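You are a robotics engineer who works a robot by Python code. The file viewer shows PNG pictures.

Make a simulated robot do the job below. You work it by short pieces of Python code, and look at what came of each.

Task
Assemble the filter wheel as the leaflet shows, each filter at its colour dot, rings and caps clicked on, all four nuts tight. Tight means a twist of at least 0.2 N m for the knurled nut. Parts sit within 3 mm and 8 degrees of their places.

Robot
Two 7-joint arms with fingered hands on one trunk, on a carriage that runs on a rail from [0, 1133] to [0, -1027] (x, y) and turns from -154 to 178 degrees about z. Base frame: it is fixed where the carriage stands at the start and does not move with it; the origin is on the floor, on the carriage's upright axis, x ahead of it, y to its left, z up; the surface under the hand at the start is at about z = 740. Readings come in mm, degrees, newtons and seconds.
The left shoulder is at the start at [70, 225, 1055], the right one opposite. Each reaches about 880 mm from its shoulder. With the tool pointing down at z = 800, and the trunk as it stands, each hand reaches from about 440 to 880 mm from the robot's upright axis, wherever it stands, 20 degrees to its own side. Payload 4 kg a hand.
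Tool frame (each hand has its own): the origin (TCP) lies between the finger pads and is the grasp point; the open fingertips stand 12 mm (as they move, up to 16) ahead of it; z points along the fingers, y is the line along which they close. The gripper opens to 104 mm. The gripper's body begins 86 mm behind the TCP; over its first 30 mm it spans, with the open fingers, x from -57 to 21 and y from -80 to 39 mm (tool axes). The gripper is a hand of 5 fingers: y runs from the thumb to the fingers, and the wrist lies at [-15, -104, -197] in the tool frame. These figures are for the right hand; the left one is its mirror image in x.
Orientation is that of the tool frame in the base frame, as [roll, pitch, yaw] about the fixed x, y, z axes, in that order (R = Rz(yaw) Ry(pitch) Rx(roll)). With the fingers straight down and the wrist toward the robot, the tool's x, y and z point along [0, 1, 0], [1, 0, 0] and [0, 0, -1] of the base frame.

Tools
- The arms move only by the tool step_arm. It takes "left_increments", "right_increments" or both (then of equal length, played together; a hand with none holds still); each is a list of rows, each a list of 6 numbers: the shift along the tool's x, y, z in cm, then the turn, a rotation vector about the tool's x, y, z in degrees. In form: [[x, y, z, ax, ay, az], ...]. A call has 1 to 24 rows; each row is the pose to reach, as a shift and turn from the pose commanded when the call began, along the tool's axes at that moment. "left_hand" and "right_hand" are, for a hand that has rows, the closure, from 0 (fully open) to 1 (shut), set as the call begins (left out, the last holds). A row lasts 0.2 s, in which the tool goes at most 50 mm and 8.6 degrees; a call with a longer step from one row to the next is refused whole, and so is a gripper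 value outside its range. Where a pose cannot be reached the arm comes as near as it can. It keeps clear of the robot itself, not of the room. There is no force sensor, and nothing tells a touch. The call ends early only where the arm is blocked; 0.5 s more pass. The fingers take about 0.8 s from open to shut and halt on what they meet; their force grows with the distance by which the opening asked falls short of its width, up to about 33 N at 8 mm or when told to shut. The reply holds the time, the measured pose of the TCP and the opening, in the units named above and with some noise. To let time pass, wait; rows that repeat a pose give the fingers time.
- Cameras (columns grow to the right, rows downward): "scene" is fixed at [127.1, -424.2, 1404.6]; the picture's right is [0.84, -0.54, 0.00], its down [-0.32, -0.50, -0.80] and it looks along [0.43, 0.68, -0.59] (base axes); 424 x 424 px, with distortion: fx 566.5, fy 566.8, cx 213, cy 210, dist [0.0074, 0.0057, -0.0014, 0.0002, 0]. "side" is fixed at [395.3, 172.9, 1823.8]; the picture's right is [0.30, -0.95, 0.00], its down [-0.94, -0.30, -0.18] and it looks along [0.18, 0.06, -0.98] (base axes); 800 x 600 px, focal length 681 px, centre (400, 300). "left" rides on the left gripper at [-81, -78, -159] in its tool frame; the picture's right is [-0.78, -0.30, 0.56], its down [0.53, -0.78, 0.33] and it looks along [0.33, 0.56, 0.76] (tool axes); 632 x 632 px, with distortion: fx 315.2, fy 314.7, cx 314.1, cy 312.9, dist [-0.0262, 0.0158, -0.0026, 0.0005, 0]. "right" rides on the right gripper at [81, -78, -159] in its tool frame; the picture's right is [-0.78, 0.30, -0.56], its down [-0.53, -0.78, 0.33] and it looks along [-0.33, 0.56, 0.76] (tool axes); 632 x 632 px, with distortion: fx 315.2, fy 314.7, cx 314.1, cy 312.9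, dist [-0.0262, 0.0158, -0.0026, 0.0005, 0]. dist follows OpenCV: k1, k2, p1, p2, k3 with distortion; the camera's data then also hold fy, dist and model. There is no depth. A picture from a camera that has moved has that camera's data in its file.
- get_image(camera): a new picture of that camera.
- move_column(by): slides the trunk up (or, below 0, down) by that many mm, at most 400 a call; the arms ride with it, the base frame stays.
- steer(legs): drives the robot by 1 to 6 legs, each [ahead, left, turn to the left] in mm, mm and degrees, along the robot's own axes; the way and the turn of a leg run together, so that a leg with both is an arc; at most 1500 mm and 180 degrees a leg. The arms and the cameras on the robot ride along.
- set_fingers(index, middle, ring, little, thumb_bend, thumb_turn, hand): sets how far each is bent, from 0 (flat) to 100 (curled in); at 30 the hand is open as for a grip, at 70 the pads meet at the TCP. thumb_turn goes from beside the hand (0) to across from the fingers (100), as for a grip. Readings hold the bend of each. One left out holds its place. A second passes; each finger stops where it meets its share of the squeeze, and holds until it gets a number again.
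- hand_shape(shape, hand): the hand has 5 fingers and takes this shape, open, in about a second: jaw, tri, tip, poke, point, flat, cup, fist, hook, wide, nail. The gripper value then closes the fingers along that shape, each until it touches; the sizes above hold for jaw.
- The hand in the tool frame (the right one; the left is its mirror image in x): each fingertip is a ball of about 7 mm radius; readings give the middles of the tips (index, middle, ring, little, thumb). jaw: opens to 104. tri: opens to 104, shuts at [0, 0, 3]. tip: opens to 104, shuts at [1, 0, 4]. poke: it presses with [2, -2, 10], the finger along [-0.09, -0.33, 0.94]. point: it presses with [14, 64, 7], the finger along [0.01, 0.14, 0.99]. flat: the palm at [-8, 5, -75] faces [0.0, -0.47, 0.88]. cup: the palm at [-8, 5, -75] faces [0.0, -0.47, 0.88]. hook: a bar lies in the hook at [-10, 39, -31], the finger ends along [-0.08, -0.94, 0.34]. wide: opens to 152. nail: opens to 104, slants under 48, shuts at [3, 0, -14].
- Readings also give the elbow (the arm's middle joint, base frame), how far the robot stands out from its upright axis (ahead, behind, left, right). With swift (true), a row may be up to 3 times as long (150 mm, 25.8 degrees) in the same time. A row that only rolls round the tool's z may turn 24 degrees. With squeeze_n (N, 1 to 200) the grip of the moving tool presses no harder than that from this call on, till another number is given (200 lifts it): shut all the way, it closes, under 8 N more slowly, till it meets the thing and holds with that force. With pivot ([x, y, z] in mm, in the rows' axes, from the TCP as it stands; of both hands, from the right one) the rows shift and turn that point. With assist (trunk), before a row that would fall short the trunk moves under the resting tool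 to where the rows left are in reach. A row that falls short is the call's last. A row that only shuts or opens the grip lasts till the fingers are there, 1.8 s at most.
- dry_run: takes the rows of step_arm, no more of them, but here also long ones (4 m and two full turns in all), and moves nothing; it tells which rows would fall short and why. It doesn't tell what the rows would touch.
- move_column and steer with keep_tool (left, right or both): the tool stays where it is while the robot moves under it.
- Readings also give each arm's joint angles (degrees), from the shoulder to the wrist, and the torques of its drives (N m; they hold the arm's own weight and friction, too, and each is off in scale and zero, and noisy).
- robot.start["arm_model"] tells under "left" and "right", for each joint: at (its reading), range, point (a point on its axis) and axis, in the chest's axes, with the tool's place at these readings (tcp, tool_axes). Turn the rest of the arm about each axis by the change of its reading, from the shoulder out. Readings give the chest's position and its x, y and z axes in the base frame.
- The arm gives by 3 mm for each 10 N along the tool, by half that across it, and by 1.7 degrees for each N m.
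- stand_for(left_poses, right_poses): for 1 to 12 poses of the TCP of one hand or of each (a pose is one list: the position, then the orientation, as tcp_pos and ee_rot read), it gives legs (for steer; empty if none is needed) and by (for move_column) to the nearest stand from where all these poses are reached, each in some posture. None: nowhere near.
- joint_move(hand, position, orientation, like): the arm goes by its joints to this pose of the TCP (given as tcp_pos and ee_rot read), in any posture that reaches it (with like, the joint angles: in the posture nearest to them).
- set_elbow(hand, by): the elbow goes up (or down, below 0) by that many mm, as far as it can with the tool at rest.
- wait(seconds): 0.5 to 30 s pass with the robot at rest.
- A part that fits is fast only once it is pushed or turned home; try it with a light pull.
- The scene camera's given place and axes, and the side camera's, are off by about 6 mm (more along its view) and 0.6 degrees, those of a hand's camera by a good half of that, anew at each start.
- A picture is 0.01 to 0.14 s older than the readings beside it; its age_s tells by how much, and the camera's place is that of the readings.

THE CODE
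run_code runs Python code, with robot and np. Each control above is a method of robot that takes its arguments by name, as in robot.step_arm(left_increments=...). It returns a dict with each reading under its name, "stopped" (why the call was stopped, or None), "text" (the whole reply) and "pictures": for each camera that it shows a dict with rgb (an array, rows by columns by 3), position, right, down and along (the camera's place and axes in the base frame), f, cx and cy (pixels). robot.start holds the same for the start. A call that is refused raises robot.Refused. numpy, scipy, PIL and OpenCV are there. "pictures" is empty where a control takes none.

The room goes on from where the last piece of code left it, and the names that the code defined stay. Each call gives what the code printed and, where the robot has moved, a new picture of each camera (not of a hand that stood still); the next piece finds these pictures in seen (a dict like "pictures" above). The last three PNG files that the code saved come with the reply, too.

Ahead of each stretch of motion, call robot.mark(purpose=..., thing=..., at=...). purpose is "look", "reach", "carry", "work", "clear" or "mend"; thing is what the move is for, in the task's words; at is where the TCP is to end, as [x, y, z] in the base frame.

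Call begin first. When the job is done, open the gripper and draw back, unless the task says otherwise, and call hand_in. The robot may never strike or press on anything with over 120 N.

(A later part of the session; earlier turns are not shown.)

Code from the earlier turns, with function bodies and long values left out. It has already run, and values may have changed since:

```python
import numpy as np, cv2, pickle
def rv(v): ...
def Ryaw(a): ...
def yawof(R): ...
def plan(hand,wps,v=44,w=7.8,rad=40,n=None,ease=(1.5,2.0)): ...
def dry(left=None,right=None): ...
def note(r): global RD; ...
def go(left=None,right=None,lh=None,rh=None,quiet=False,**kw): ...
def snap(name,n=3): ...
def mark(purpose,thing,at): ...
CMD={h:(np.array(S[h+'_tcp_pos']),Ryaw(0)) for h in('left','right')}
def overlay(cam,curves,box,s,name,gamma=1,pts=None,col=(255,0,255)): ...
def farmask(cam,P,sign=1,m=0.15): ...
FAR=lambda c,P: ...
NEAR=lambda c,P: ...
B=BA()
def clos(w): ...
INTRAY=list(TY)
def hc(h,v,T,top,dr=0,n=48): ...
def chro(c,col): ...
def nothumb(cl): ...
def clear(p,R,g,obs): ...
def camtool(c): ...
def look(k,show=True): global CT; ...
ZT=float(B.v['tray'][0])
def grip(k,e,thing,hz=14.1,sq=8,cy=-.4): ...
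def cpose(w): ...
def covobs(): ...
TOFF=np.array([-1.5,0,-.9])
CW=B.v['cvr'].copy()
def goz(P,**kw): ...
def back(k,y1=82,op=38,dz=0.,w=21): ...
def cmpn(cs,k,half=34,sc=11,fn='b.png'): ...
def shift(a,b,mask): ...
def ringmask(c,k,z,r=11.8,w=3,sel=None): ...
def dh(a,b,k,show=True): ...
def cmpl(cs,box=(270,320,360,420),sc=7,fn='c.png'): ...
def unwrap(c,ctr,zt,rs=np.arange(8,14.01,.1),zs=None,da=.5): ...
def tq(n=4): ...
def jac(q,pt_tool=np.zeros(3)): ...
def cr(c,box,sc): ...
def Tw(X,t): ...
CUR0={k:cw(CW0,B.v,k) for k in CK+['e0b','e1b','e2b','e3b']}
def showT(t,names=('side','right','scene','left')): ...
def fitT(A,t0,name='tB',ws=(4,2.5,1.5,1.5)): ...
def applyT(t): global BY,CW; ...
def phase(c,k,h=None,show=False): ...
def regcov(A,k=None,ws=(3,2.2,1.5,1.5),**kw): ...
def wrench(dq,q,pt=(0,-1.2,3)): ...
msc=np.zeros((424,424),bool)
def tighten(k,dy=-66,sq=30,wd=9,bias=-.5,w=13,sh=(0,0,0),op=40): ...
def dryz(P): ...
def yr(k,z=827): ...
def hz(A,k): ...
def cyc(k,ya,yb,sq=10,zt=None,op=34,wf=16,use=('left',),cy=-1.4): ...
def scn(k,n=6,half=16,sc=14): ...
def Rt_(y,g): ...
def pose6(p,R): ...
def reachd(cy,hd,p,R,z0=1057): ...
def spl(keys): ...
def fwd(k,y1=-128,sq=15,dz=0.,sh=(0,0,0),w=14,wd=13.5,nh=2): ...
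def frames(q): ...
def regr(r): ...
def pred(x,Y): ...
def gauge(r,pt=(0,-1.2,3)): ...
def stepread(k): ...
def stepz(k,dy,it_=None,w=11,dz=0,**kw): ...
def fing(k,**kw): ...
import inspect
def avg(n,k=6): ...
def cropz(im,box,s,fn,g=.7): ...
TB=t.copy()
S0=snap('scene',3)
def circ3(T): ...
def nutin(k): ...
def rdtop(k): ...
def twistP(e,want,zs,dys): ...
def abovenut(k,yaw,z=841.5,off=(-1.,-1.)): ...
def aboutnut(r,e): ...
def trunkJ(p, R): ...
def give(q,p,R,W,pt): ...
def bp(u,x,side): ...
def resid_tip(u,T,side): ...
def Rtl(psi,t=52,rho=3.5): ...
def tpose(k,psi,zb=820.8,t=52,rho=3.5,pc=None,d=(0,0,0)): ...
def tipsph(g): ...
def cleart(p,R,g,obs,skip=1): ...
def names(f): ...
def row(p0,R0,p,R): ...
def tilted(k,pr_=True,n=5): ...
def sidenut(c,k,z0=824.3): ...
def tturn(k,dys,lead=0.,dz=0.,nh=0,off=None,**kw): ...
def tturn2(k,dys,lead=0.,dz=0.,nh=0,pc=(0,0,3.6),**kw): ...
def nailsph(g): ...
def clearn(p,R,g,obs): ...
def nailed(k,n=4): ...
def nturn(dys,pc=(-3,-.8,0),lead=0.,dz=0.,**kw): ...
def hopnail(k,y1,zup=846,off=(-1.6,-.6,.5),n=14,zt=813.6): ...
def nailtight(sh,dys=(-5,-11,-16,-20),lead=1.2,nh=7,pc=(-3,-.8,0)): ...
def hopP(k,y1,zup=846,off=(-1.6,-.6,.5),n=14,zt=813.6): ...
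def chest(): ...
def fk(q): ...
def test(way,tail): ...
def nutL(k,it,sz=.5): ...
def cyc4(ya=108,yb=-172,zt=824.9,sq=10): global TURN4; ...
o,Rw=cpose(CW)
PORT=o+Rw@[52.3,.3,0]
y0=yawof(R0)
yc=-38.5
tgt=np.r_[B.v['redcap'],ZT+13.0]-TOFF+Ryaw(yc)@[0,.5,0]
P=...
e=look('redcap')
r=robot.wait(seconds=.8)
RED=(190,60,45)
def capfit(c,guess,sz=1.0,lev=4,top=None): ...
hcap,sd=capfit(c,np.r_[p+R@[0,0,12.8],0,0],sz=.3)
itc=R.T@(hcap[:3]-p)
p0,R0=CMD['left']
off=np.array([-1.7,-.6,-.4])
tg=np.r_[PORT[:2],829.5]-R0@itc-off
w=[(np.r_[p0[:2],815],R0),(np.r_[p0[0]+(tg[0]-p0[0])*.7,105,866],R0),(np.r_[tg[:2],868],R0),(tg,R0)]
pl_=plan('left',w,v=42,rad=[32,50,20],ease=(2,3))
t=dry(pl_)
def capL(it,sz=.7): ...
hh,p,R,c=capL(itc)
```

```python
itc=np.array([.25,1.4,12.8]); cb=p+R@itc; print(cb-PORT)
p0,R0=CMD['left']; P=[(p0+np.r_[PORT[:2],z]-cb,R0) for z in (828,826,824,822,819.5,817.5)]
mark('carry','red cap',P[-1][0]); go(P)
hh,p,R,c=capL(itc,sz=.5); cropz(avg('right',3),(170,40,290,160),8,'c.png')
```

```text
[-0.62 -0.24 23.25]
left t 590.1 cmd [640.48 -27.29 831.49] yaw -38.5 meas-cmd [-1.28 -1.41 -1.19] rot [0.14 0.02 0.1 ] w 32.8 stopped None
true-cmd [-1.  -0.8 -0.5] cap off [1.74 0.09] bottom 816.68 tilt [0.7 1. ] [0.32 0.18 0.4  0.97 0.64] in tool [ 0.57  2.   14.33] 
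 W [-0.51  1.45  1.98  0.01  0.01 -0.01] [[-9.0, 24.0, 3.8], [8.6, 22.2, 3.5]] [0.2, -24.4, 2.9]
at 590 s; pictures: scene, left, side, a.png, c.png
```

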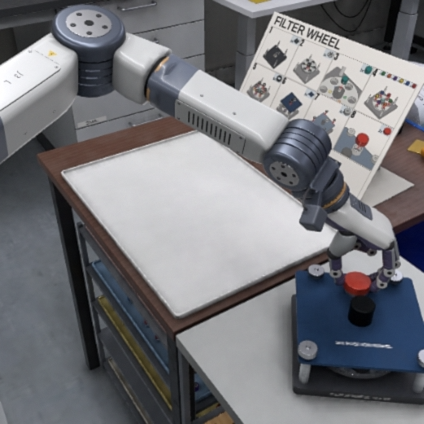

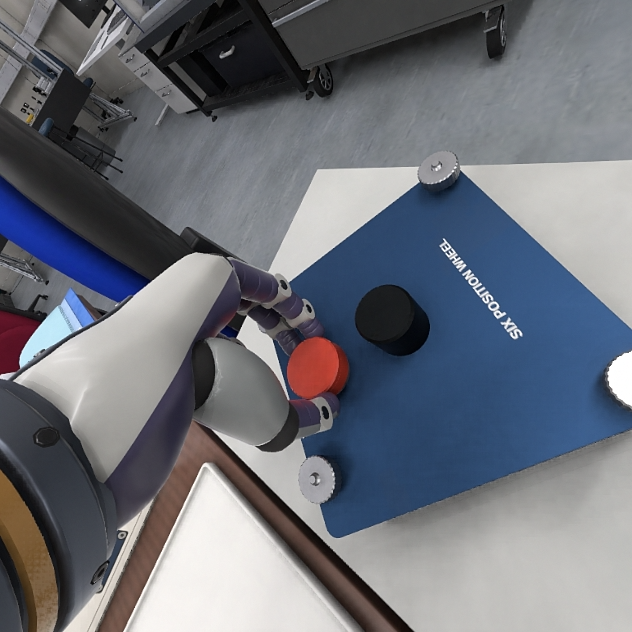

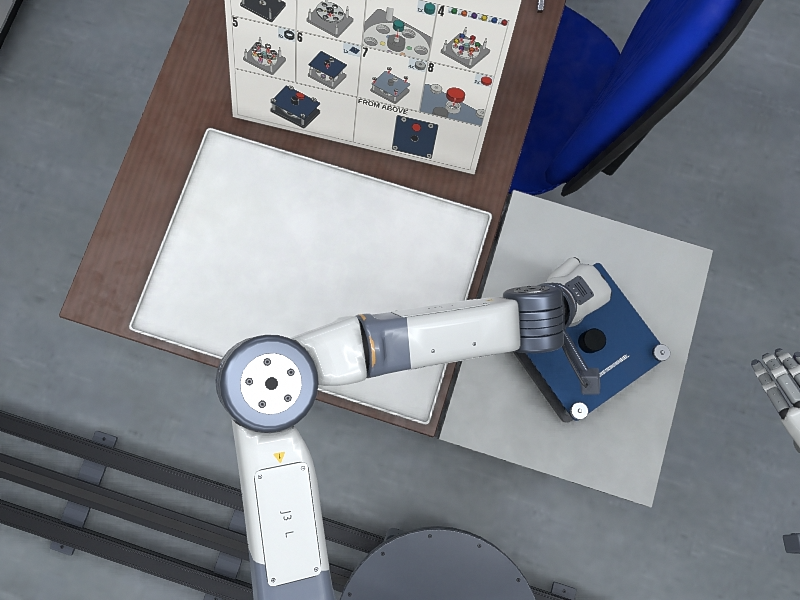

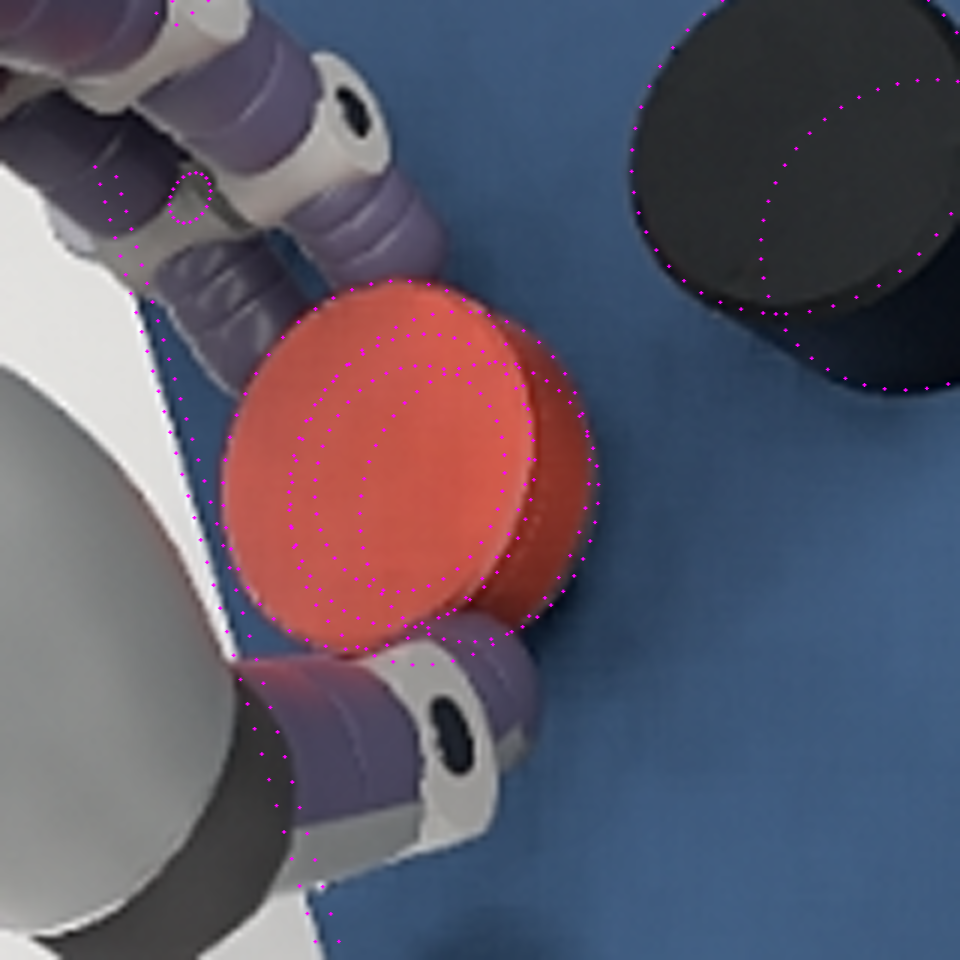

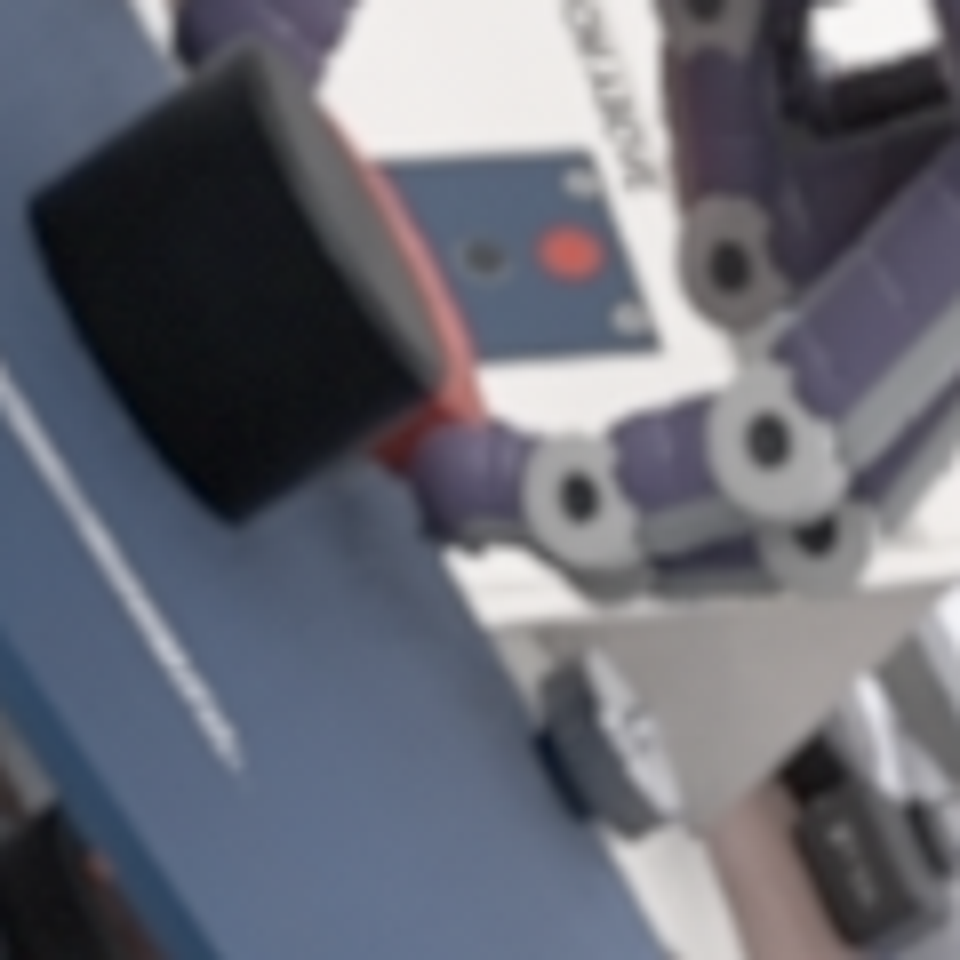

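```python
p0,R0=CMD['left']; P=[(np.r_[p0[0]-.4,p0[1],z],R0) for z in (829,826.5,824.5)]
mark('work','red cap',P[-1][0]); go(P)
hh,p,R,c=capL(itc,sz=.5); print('tool z %.2f'%p[2]); cropz(avg('right',3),(170,40,290,160),8,'c.png')
```

```text
left t 590.8 cmd [640.08 -27.29 824.5 ] yaw -38.5 meas-cmd [-0.28 -1.11  3.4 ] rot [-0.11 -0.3  -0.  ] w 32.9 stopped None
true-cmd [-1.1 -0.9  3.4] cap off [2.07 0.26] bottom 813.82 tilt [ 0.9 -0.4] [0.32 0.17 0.39 0.97 0.64] in tool [ 1.27  2.39 14.12] 
 W [-0.54  1.48  7.77  0.01  0.   -0.03] [[-9.0, 24.0, 3.8], [8.6, 22.2, 3.5]] [0.2, -24.4, 2.9]
tool z 827.93
at 591 s; pictures: scene, side, a.png, c.png
```

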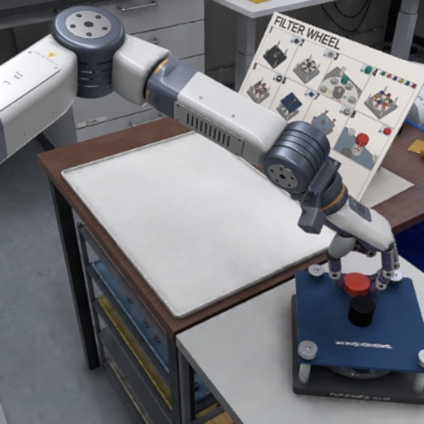

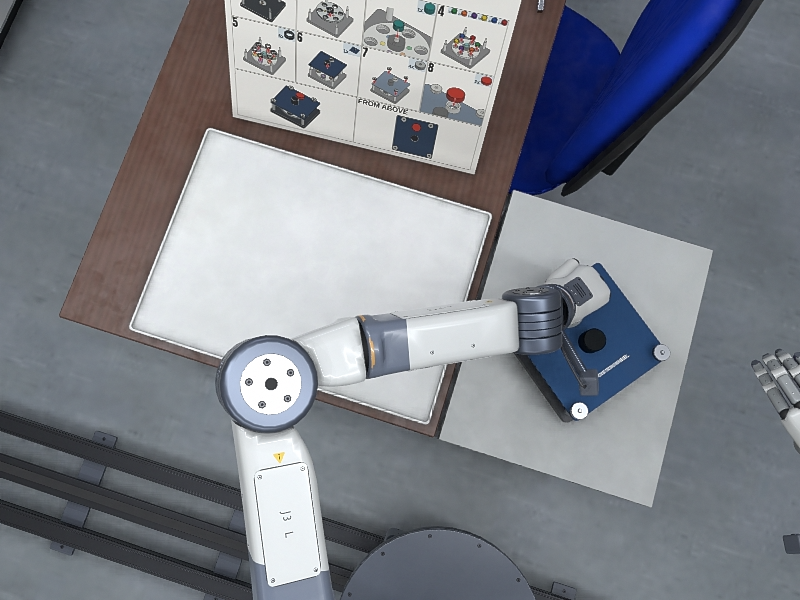

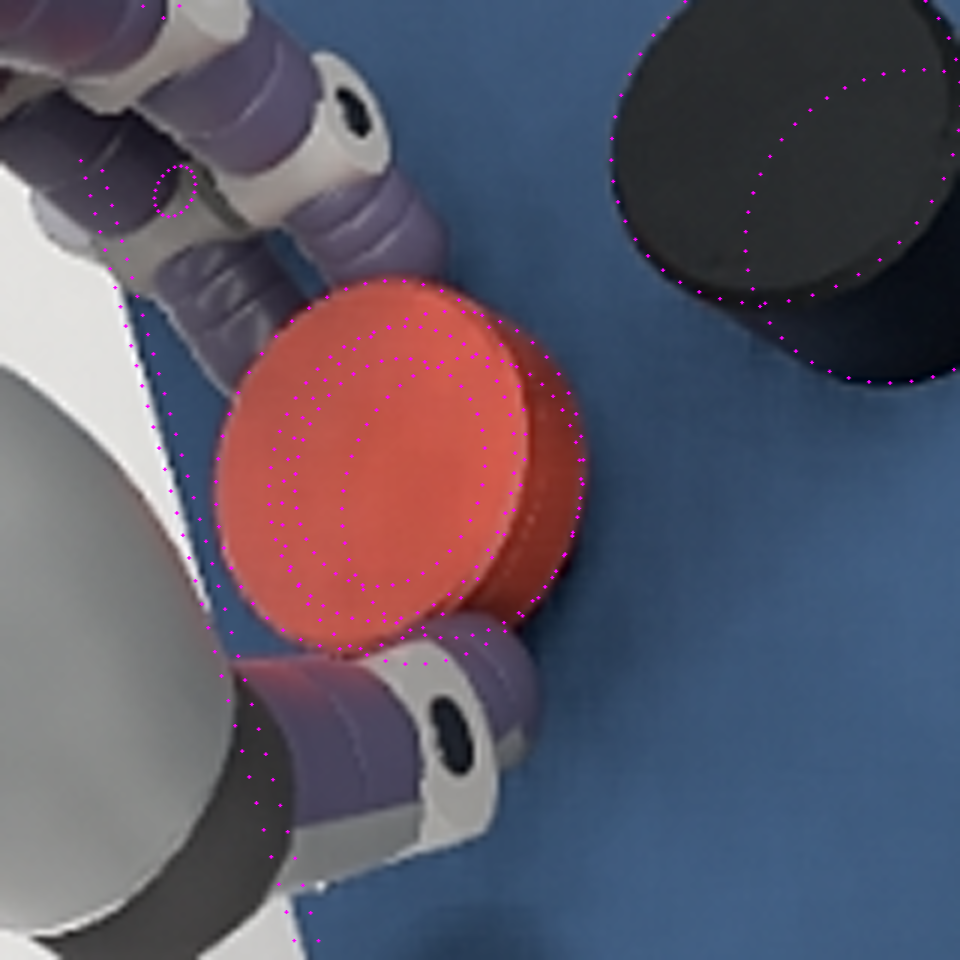

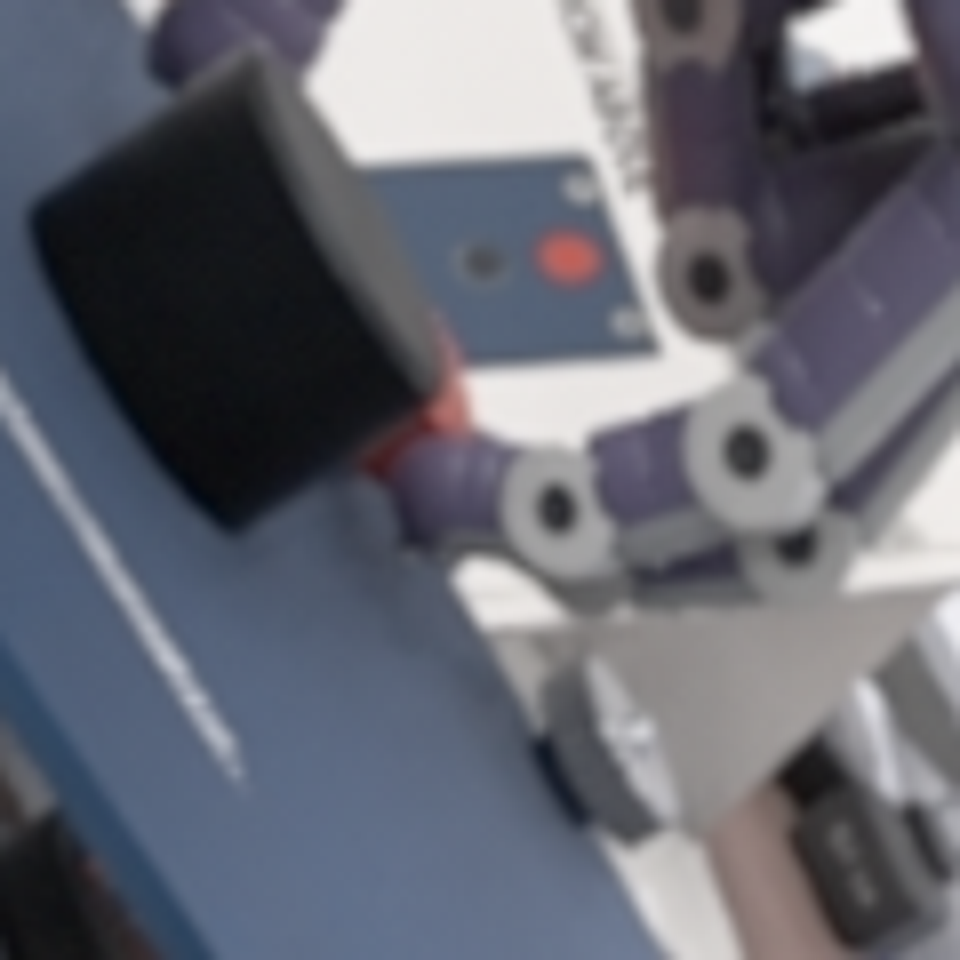

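```python
CAPA=(hh.copy(),c)
p0,R0=CMD['left']; off=np.array([-1.1,-.9,-.5]); ctr=np.r_[PORT[:2],0]+[.4,0,0]-R0@[0,1.6,0]-off
up=np.r_[ctr[:2],844.5]
mark('work','red cap',up); go([(np.r_[p0[:2],827.5],R0),(np.r_[p0[:2],831],R0),(np.r_[ctr[:2],839],R0),(up,R0)],lh=clos(48))
hh,p,R,c=capL(np.array([0,1.5,844-815.3]),sz=.6); CAPB=(hh.copy(),c); rgt0=avg('right',4); sc0=avg('scene',4)
dp,dr=give(RD['left_joint angles'],p,R,np.array([0,0,30.,0,0,0]),(0,1.5,12)); print('give',dp,dr)
con=np.r_[ctr[:2],827.6+11.9+.5]; Rp=R0@rv(-dr)
P=[(up,R0),(up,R0),(up-[0,0,1.5],R0),(con+[0,0,.5],R0)]+[(con-R0@dp*s,R0@rv(-dr*s)) for s in(.3,.65,1.,1.)]
mark('work','red cap',P[-1][0]); go(P,lh=clos(10),squeeze_n=200)
c=snap('left',3); regcov({'left':c},pr=False); p,R=camtool(c); print('tool z %.2f'%p[2],'port in tool',(R.T@(np.r_[PORT[:2],827]-p)).round(1),gauge(RD,pt=(0,1.5,12))[0].round(2),RD['left_fingertips'])
cropz(c.rgb.astype(float),(250,290,410,450),6,'b.png'); cropz(avg('right',3),(170,40,290,160),8,'c.png')
```

```text
left t 592.1 cmd [639.86 -27.03 844.5 ] yaw -38.5 meas-cmd [-1.06 -1.07 -1.6 ] rot [-0.08  0.06  0.  ] w 48.7 stopped None
true-cmd [-0.9 -0.6 -1.7] cap off [2.79 0.21] bottom 812.50 tilt [ 0.1 -1.4] [0.29 0.13 0.39 0.83 0.57] in tool [ 1.26  3.35 30.33] 
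 W [-0.35  0.65  0.96  0.02  0.01  0.01] [[-9.0, 31.6, 3.5], [8.5, 31.4, 4.1]] [0.0, -32.1, 3.0]
give [ -2.45   2.16 -20.44] [-1.45  0.11 -0.01]
left t 594.9 cmd [639.69 -23.77 819.56] yaw -38.5 meas-cmd [-0.99 -4.03 22.64] rot [-0.82 -1.21 -0.19] w 9.3 stopped None
tool z 841.82 port in tool [-0.2  0.8 14.8] [-2.18  2.92 33.76 -0.01 -0.    0.08] [[-8.0, 10.6, 4.7], [8.7, 11.8, 4.3], [24.7, -6.7, -55.2], [35.7, -7.5, -61.5], [0.7, -11.0, 2.3]]
at 595 s; pictures: scene, left, side, a.png, b.png, c.png
```

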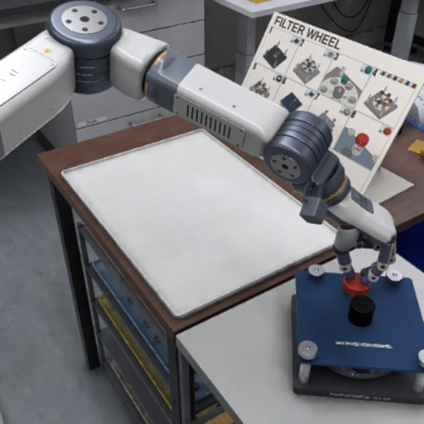

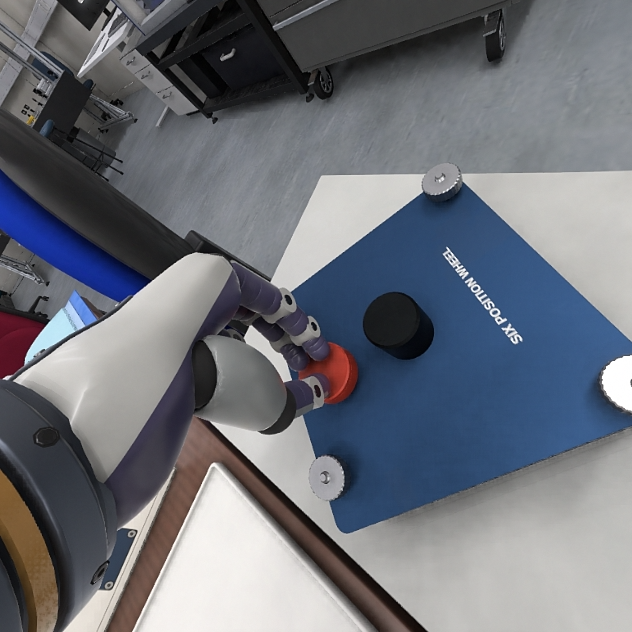

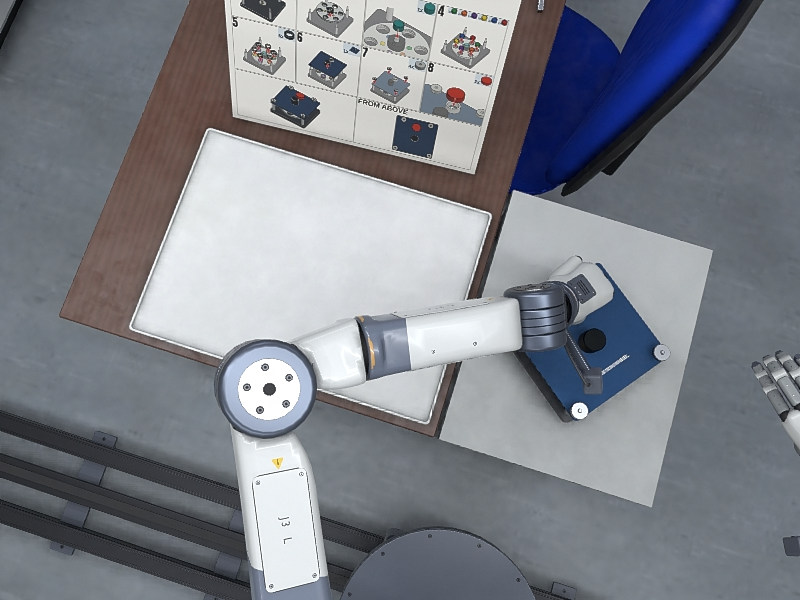

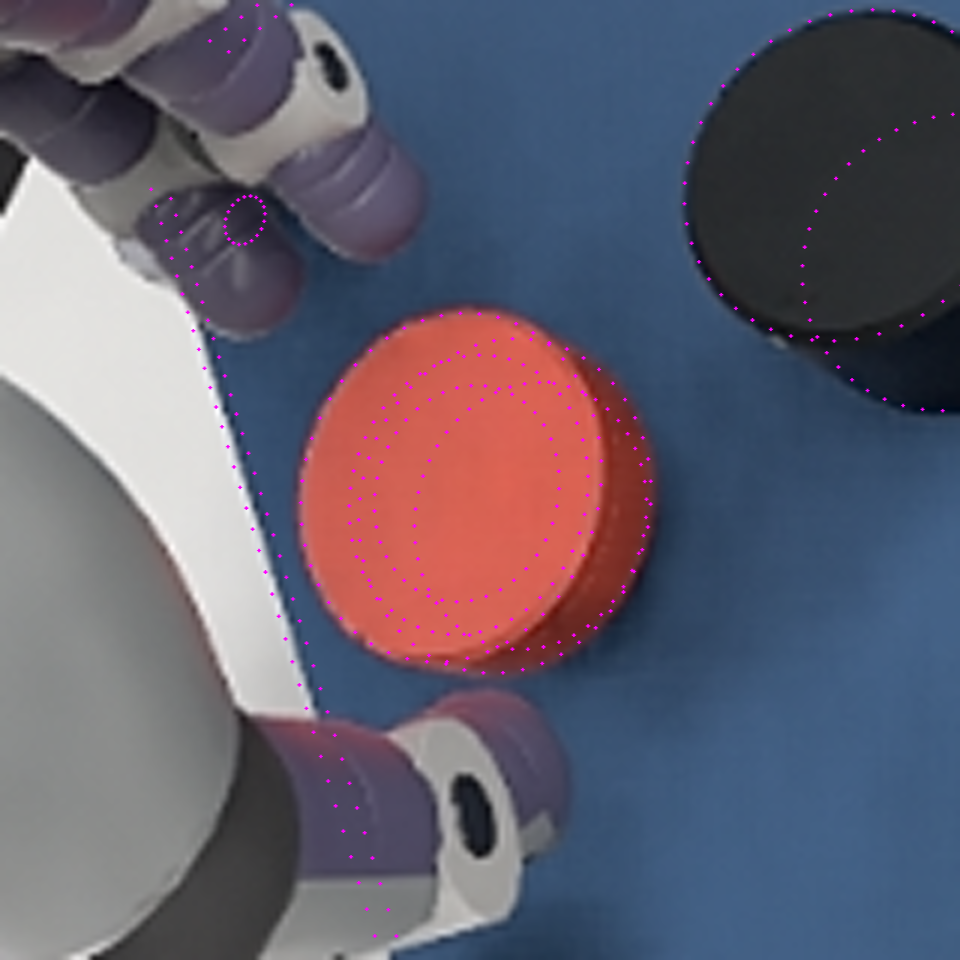

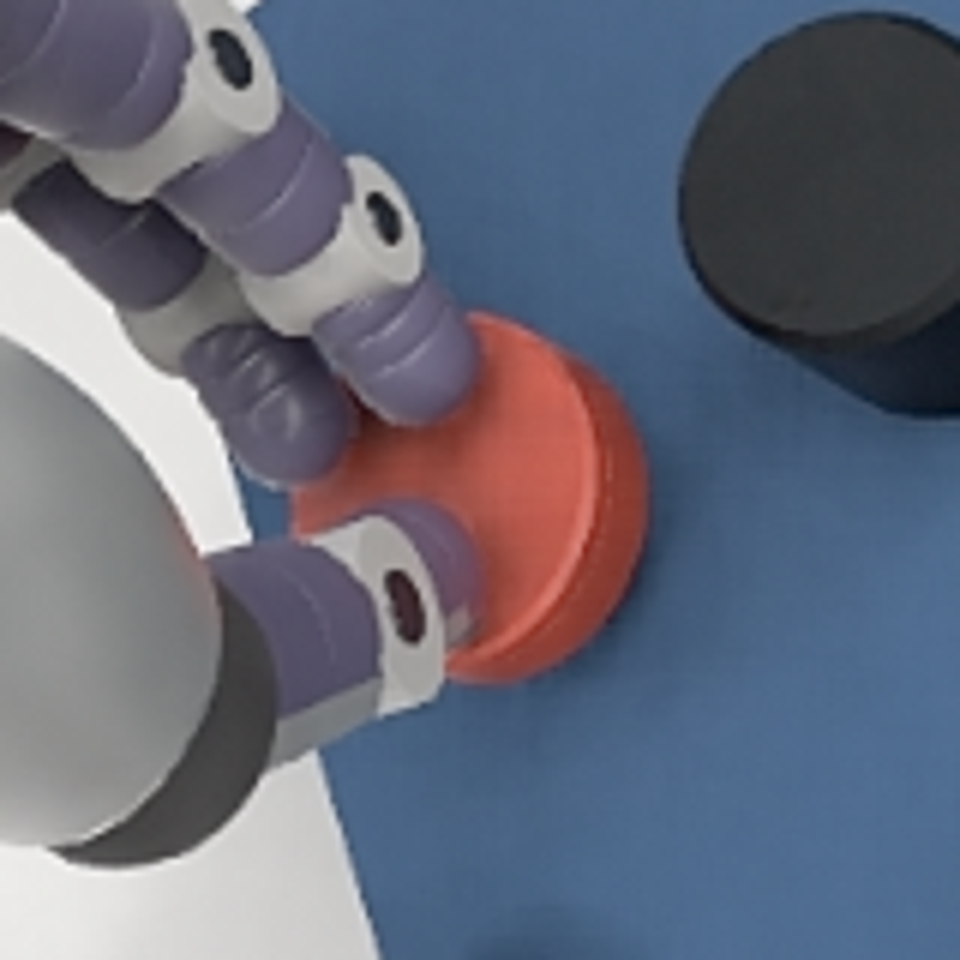

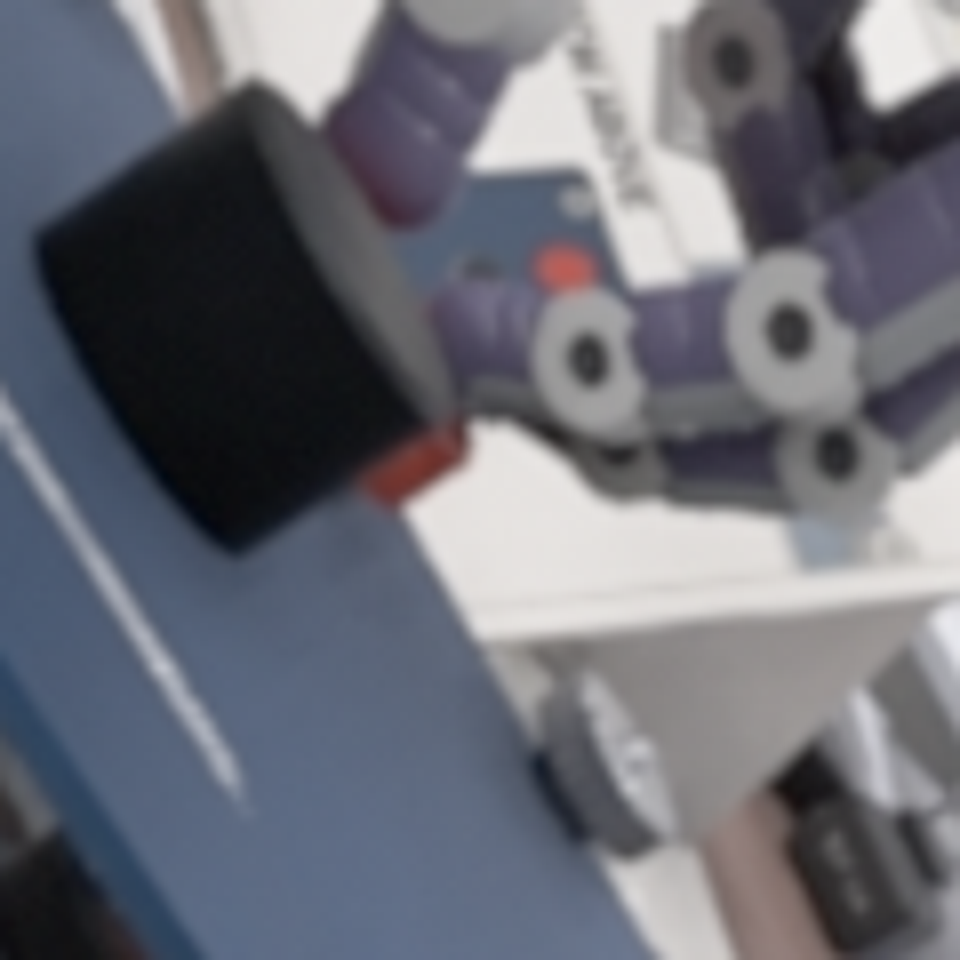

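```python
def capz(c):
    B.setc(c); hn='z%d_'%c.id; hh,sd=capfit(c,np.r_[PORT[:2],815.3,0,0],sz=2,lev=1)
    v=hh[:3]+[0,0,8]-c.p; s=((PORT[:2]-hh[:2])@v[:2])/(v[:2]@v[:2]); q=hh[:3]+v*s; return (q-np.r_[PORT[:2],0]).round(2),hh[3:].round(1)
print('before (held)',capz(CAPA[1]),'before (free)',capz(CAPB[1]),'pressed',capz(c))
mark('work','red cap',up); go([(con-R0@dp*s,R0@rv(-dr*s)) for s in(.6,.2)]+[(con+[0,0,3],R0),(up,R0)])
gr=np.r_[ctr[:2],828.6]
mark('reach','red cap',gr); go([(up,R0),(up,R0),(up-[0,0,2],R0),(np.r_[ctr[:2],836],R0),(np.r_[ctr[:2],831],R0),(gr,R0)],lh=clos(50))
hh,p,R,c=capL(np.array([0,1.5,12.8]),sz=.6); print('after',capz(c)); CAPC=(hh.copy(),c)
rgt1=avg('right',4); cropz(np.hstack([rgt0[:,190:250],rgt1[:,190:250]]),(0,60,120,130),9,'c.png')
```

```text
before (held) (array([ -0.02,   0.14, 816.61]), array([ 0.8, -1.1])) before (free) (array([  0.01,  -0.12, 816.66]), array([ 0.1, -1.6])) pressed (array([ -0.02,   0.12, 817.36]), array([ 0.9, -2.4]))
left t 596.2 cmd [639.86 -27.03 844.5 ] yaw -38.5 meas-cmd [-0.76 -0.87 -1.8 ] rot [ 0.08 -0.06 -0.2 ] w 10.4 stopped None
left t 598.4 cmd [639.86 -27.03 828.6 ] yaw -38.5 meas-cmd [-1.96  0.03  0.  ] rot [ 0.06  0.08 -0.1 ] w 49.7 stopped None
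true-cmd [-1.7  0.2 -0.6] cap off [ 2.66 -0.16] bottom 813.03 tilt [-0.  -0.9] [0.31 0.12 0.37 0.74 0.51] in tool [ 0.88  4.68 14.93] 
 W [-0.12  0.52  1.04 -0.01 -0.01 -0.03] [[-9.0, 31.7, 4.0], [7.8, 31.3, 4.1]] [0.4, -32.9, 3.1]
after (array([  0.05,  -0.42, 816.65]), array([ 0.4, -1.3]))
at 598 s; pictures: scene, right, left, side, a.png, c.png
```

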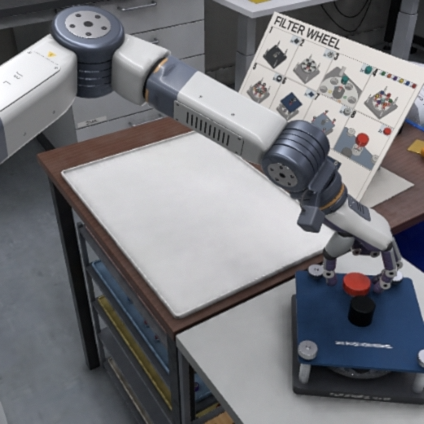

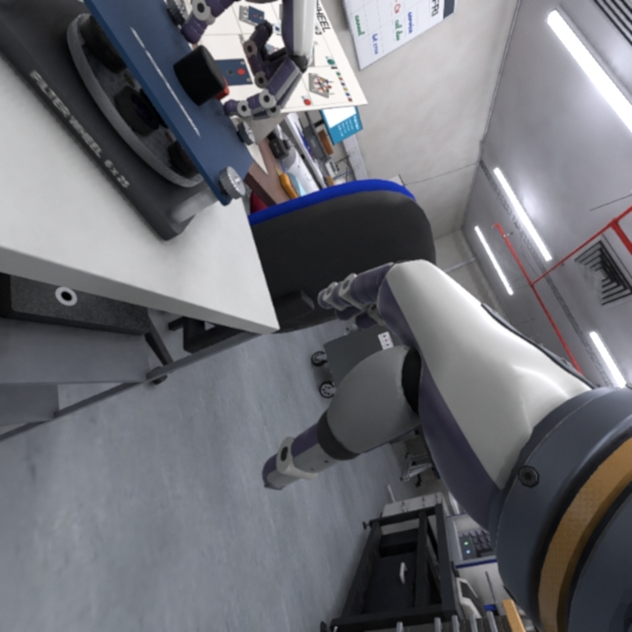

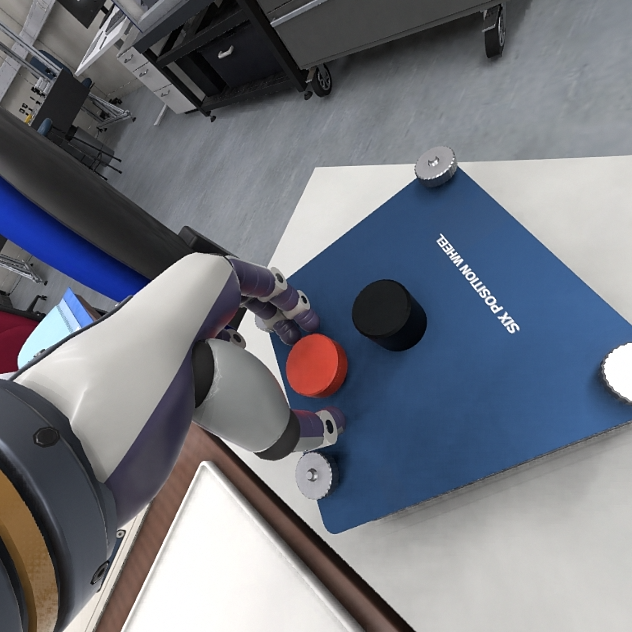

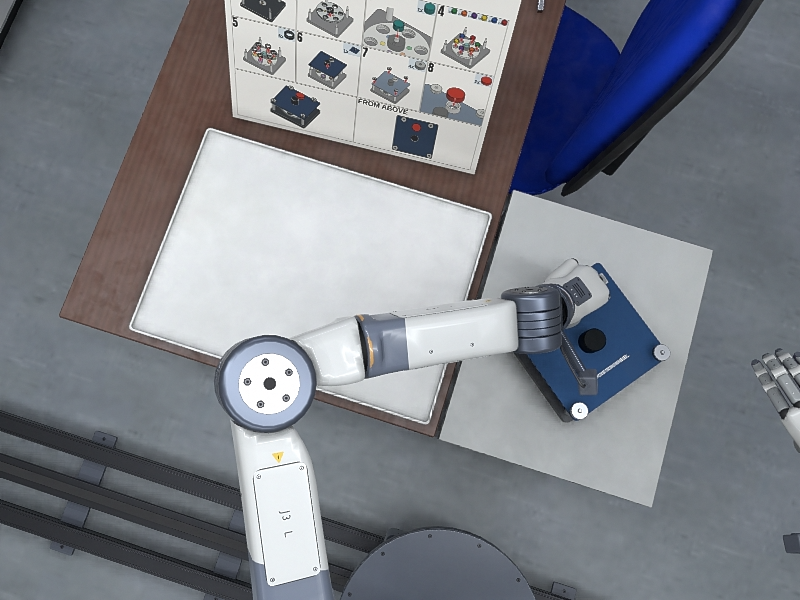

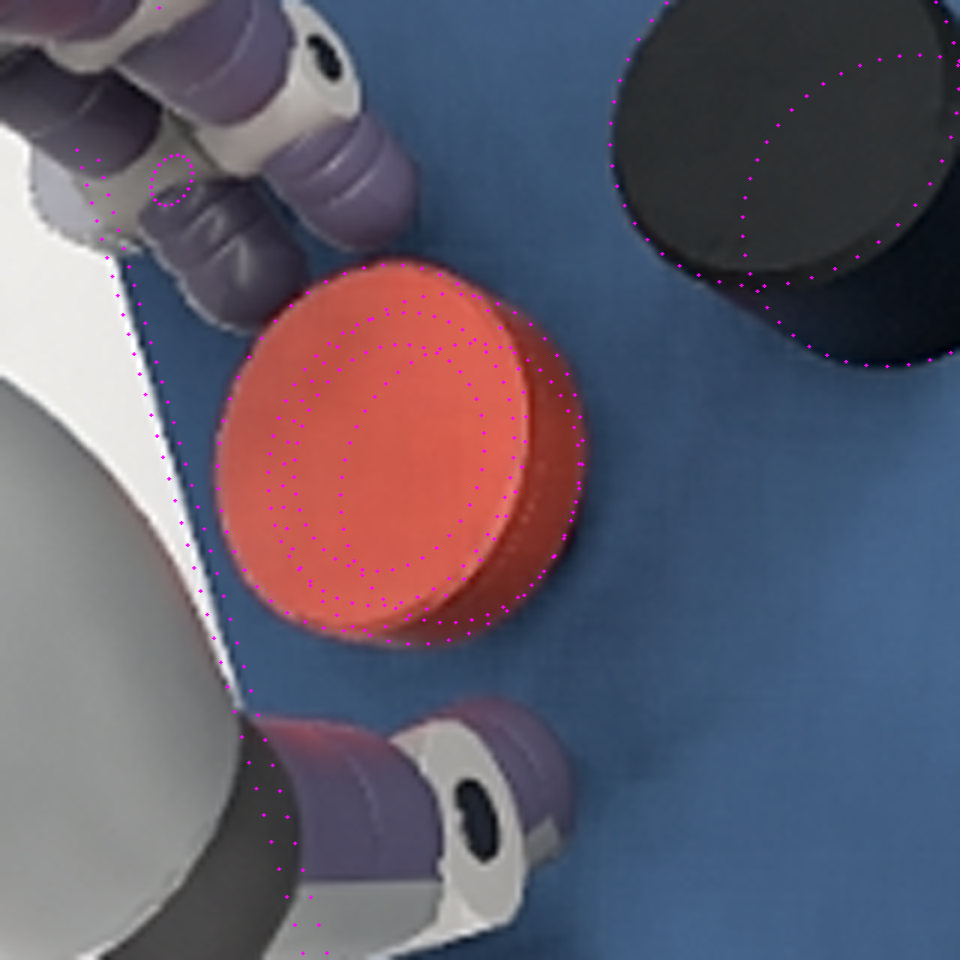

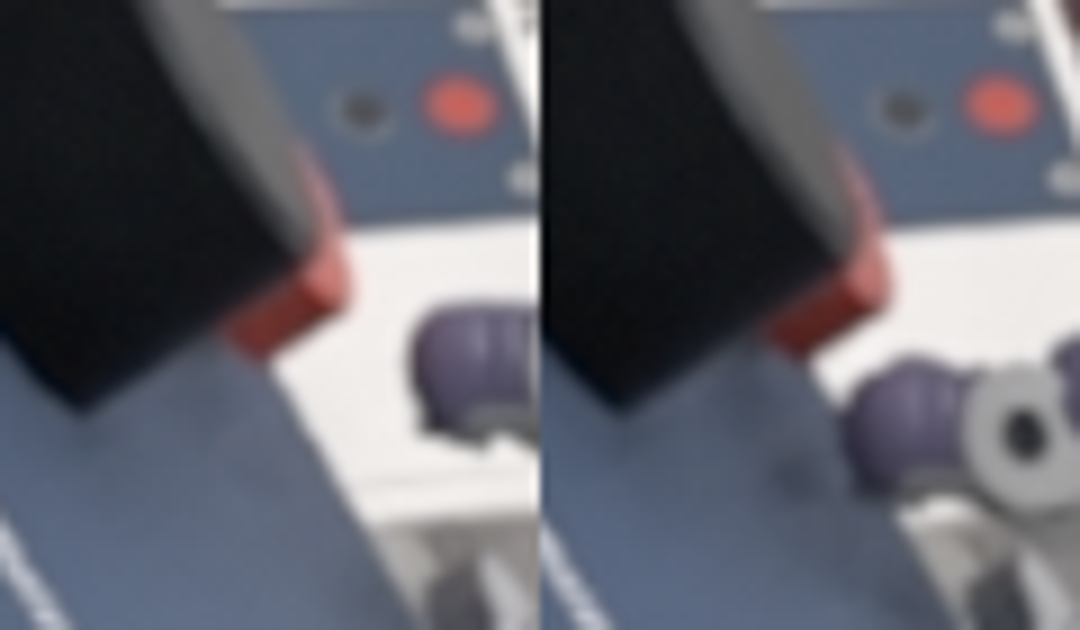

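```python
e=R.T@(np.r_[PORT[:2],816.6]-p); print(e)
p0,R0=CMD['left']; q=p0+R0@[e[0]-.2,e[1]-.8,0]
mark('work','red cap',q+[0,0,3.5]); go([(q,R0)]*7+[(q+[0,0,1.5],R0),(q+[0,0,3.5],R0)],lh=1,squeeze_n=9)
hh,p,R,c=capL(np.array([0,1.,13.]),sz=1.5); print('pull',capz(c),'tool z %.2f'%p[2])
rgt2=avg('right',4); cropz(np.hstack([rgt1[:,190:250],rgt2[:,190:250]]),(0,60,120,130),9,'c.png')
```

```text
[-0.66  2.49 11.37]
left t 600.4 cmd [640.65 -28.76 832.1 ] yaw -38.5 meas-cmd [-1.15  0.86 -3.2 ] rot [ 0.12  0.16 -0.2 ] w 33.7 stopped None
true-cmd [-1.7  0.  -3. ] cap off [3.22 0.85] bottom 812.29 tilt [ 1.4 -1.1] [0.4  0.19 0.54 1.04 0.67] in tool [ 2.97  2.71 16.79] 
 W [ 0.37 -1.71 -4.64  0.01 -0.    0.04] [[-7.4, 23.1, 4.1], [9.1, 22.8, 3.6]] [0.7, -24.7, 2.6]
pull (array([ -0.05,   0.36, 816.84]), array([ 0.8, -1. ])) tool z 829.09
at 600 s; pictures: scene, left, side, a.png, c.png
```

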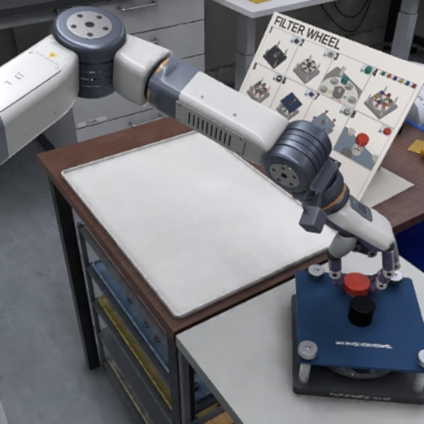

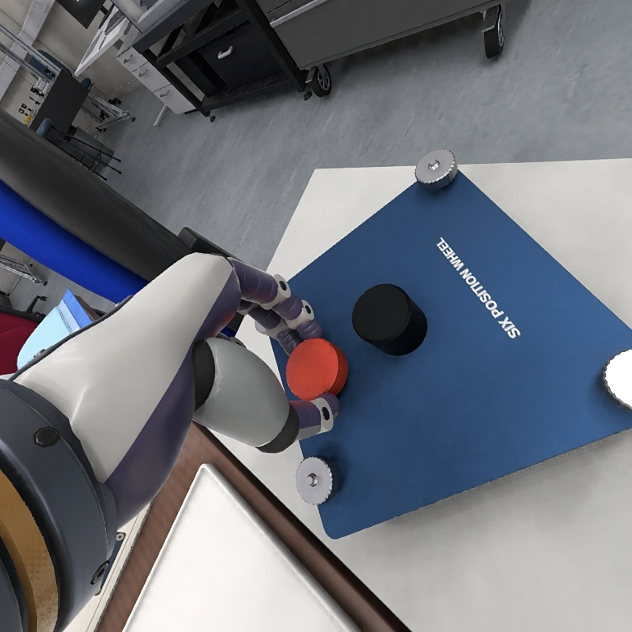

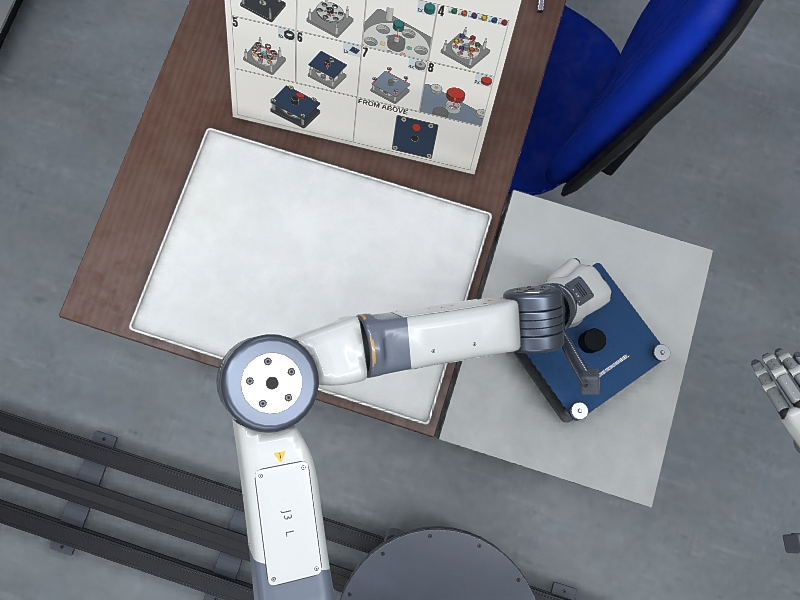

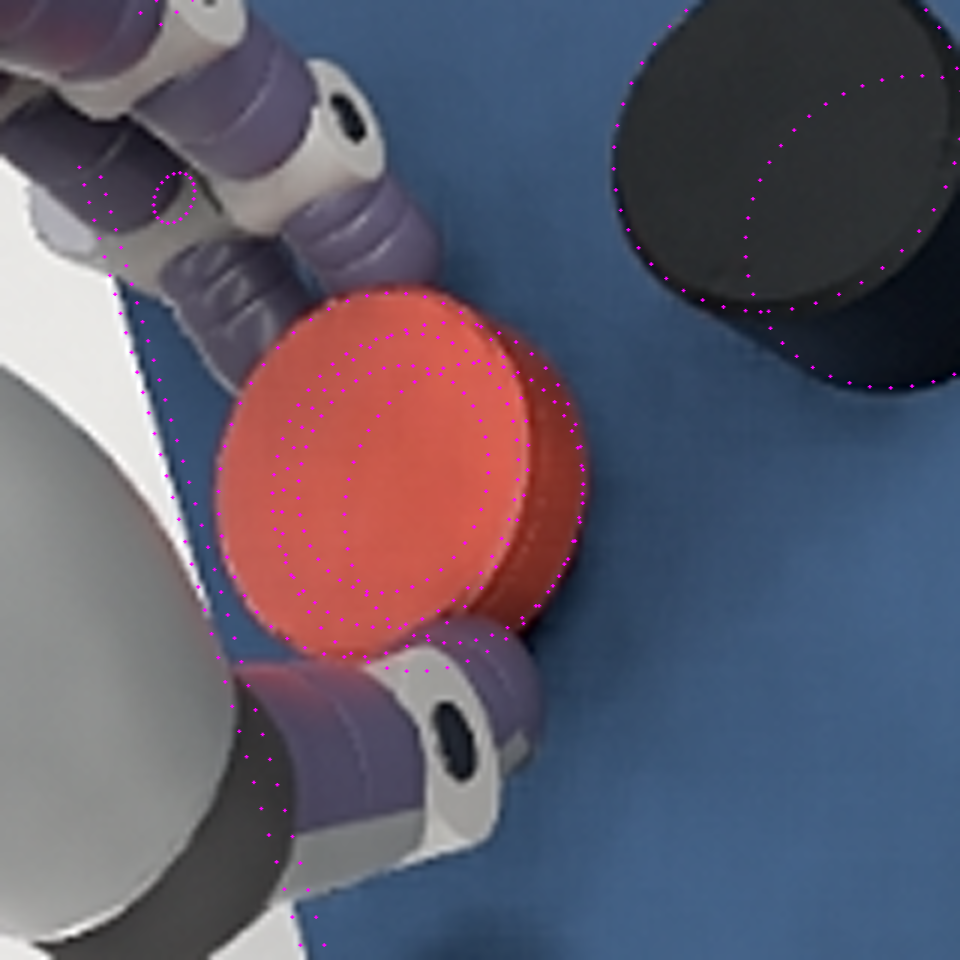

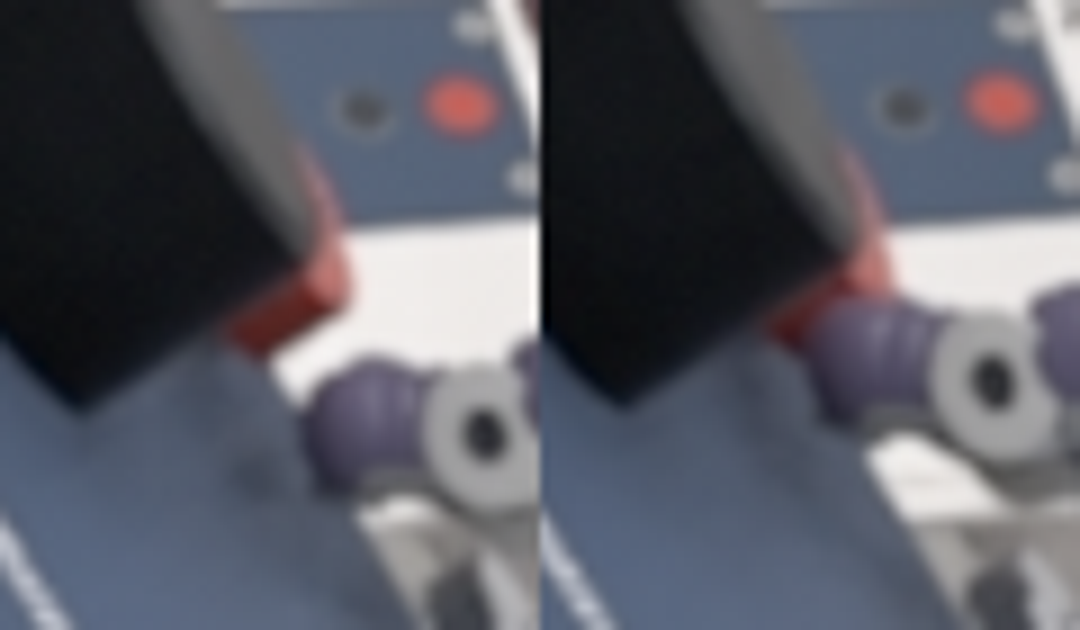

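```python
p0,R0=CMD['left']
r1=plan('left',[(np.array([640.65,-28.76,829.5]),R0)],n=2)
print(np.round(r1,2))
mark('clear','red cap',[520,150,910])
go(r1,lh=clos(50))
print(RD['left_gripper_width'],RD['left_tcp_pos'])
r2=plan('left',[(np.array([640.65,-28.76,885.]),R0),(np.array([520,150,910.]),R0)],rad=15)
print(np.round(r2,2))
print(dry(r2))
```

```text
Traceback (most recent call last):
  File "code344", line 3, in <module>
    print(np.round(r1,2))
          ~~~~~~~~^^^^^^
ValueError: setting an array element with a sequence. The requested array has an inhomogeneous shape after 3 dimensions. The detected shape was (2, 2, 3) + inhomogeneous part.
at 600 s; pictures: none, as the robot has not moved
```

```python
print([np.round(p,1) for p,_ in r1])
mark('clear','red cap',[520,150,910])
go(r1,lh=clos(50))
print(RD['left_gripper_width'],RD['left_tcp_pos'])
r2=plan('left',[(np.array([640.65,-28.76,890.]),R0),(np.array([520,150,915.]),R0)],rad=15)
print([np.round(p,1) for p,_ in r2])
print(dry(r2))
```

```text
[array([640.6, -28.8, 830.6]), array([640.6, -28.8, 829.5])]
left t 601.3 cmd [640.65 -28.76 829.5 ] yaw -38.5 meas-cmd [-0.05 -0.44  0.  ] rot [-0.  -0.  -0.1] w 48.0 stopped None
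48.0 [640.6, -29.2, 829.5]
[array([640.6, -28.8, 843.9]), array([638.8, -26. , 886.2]), array([615.7,   8.2, 895.2]), array([591.8,  43.6, 900.1]), array([567.9,  79.1, 905.1]), array([543.9, 114.5, 910. ]), array([526. , 141.1, 913.8]), array([520., 150., 915.])]
every row is in reach
left fingertips at the last pose, as now bent (base frame): [[538.0, 122.0, 911.0], [549.0, 137.0, 911.0], [528.0, 174.0, 976.0], [535.0, 183.0, 982.0], [493.0, 170.0, 912.0]]
at 601 s; pictures: scene, left, side
```

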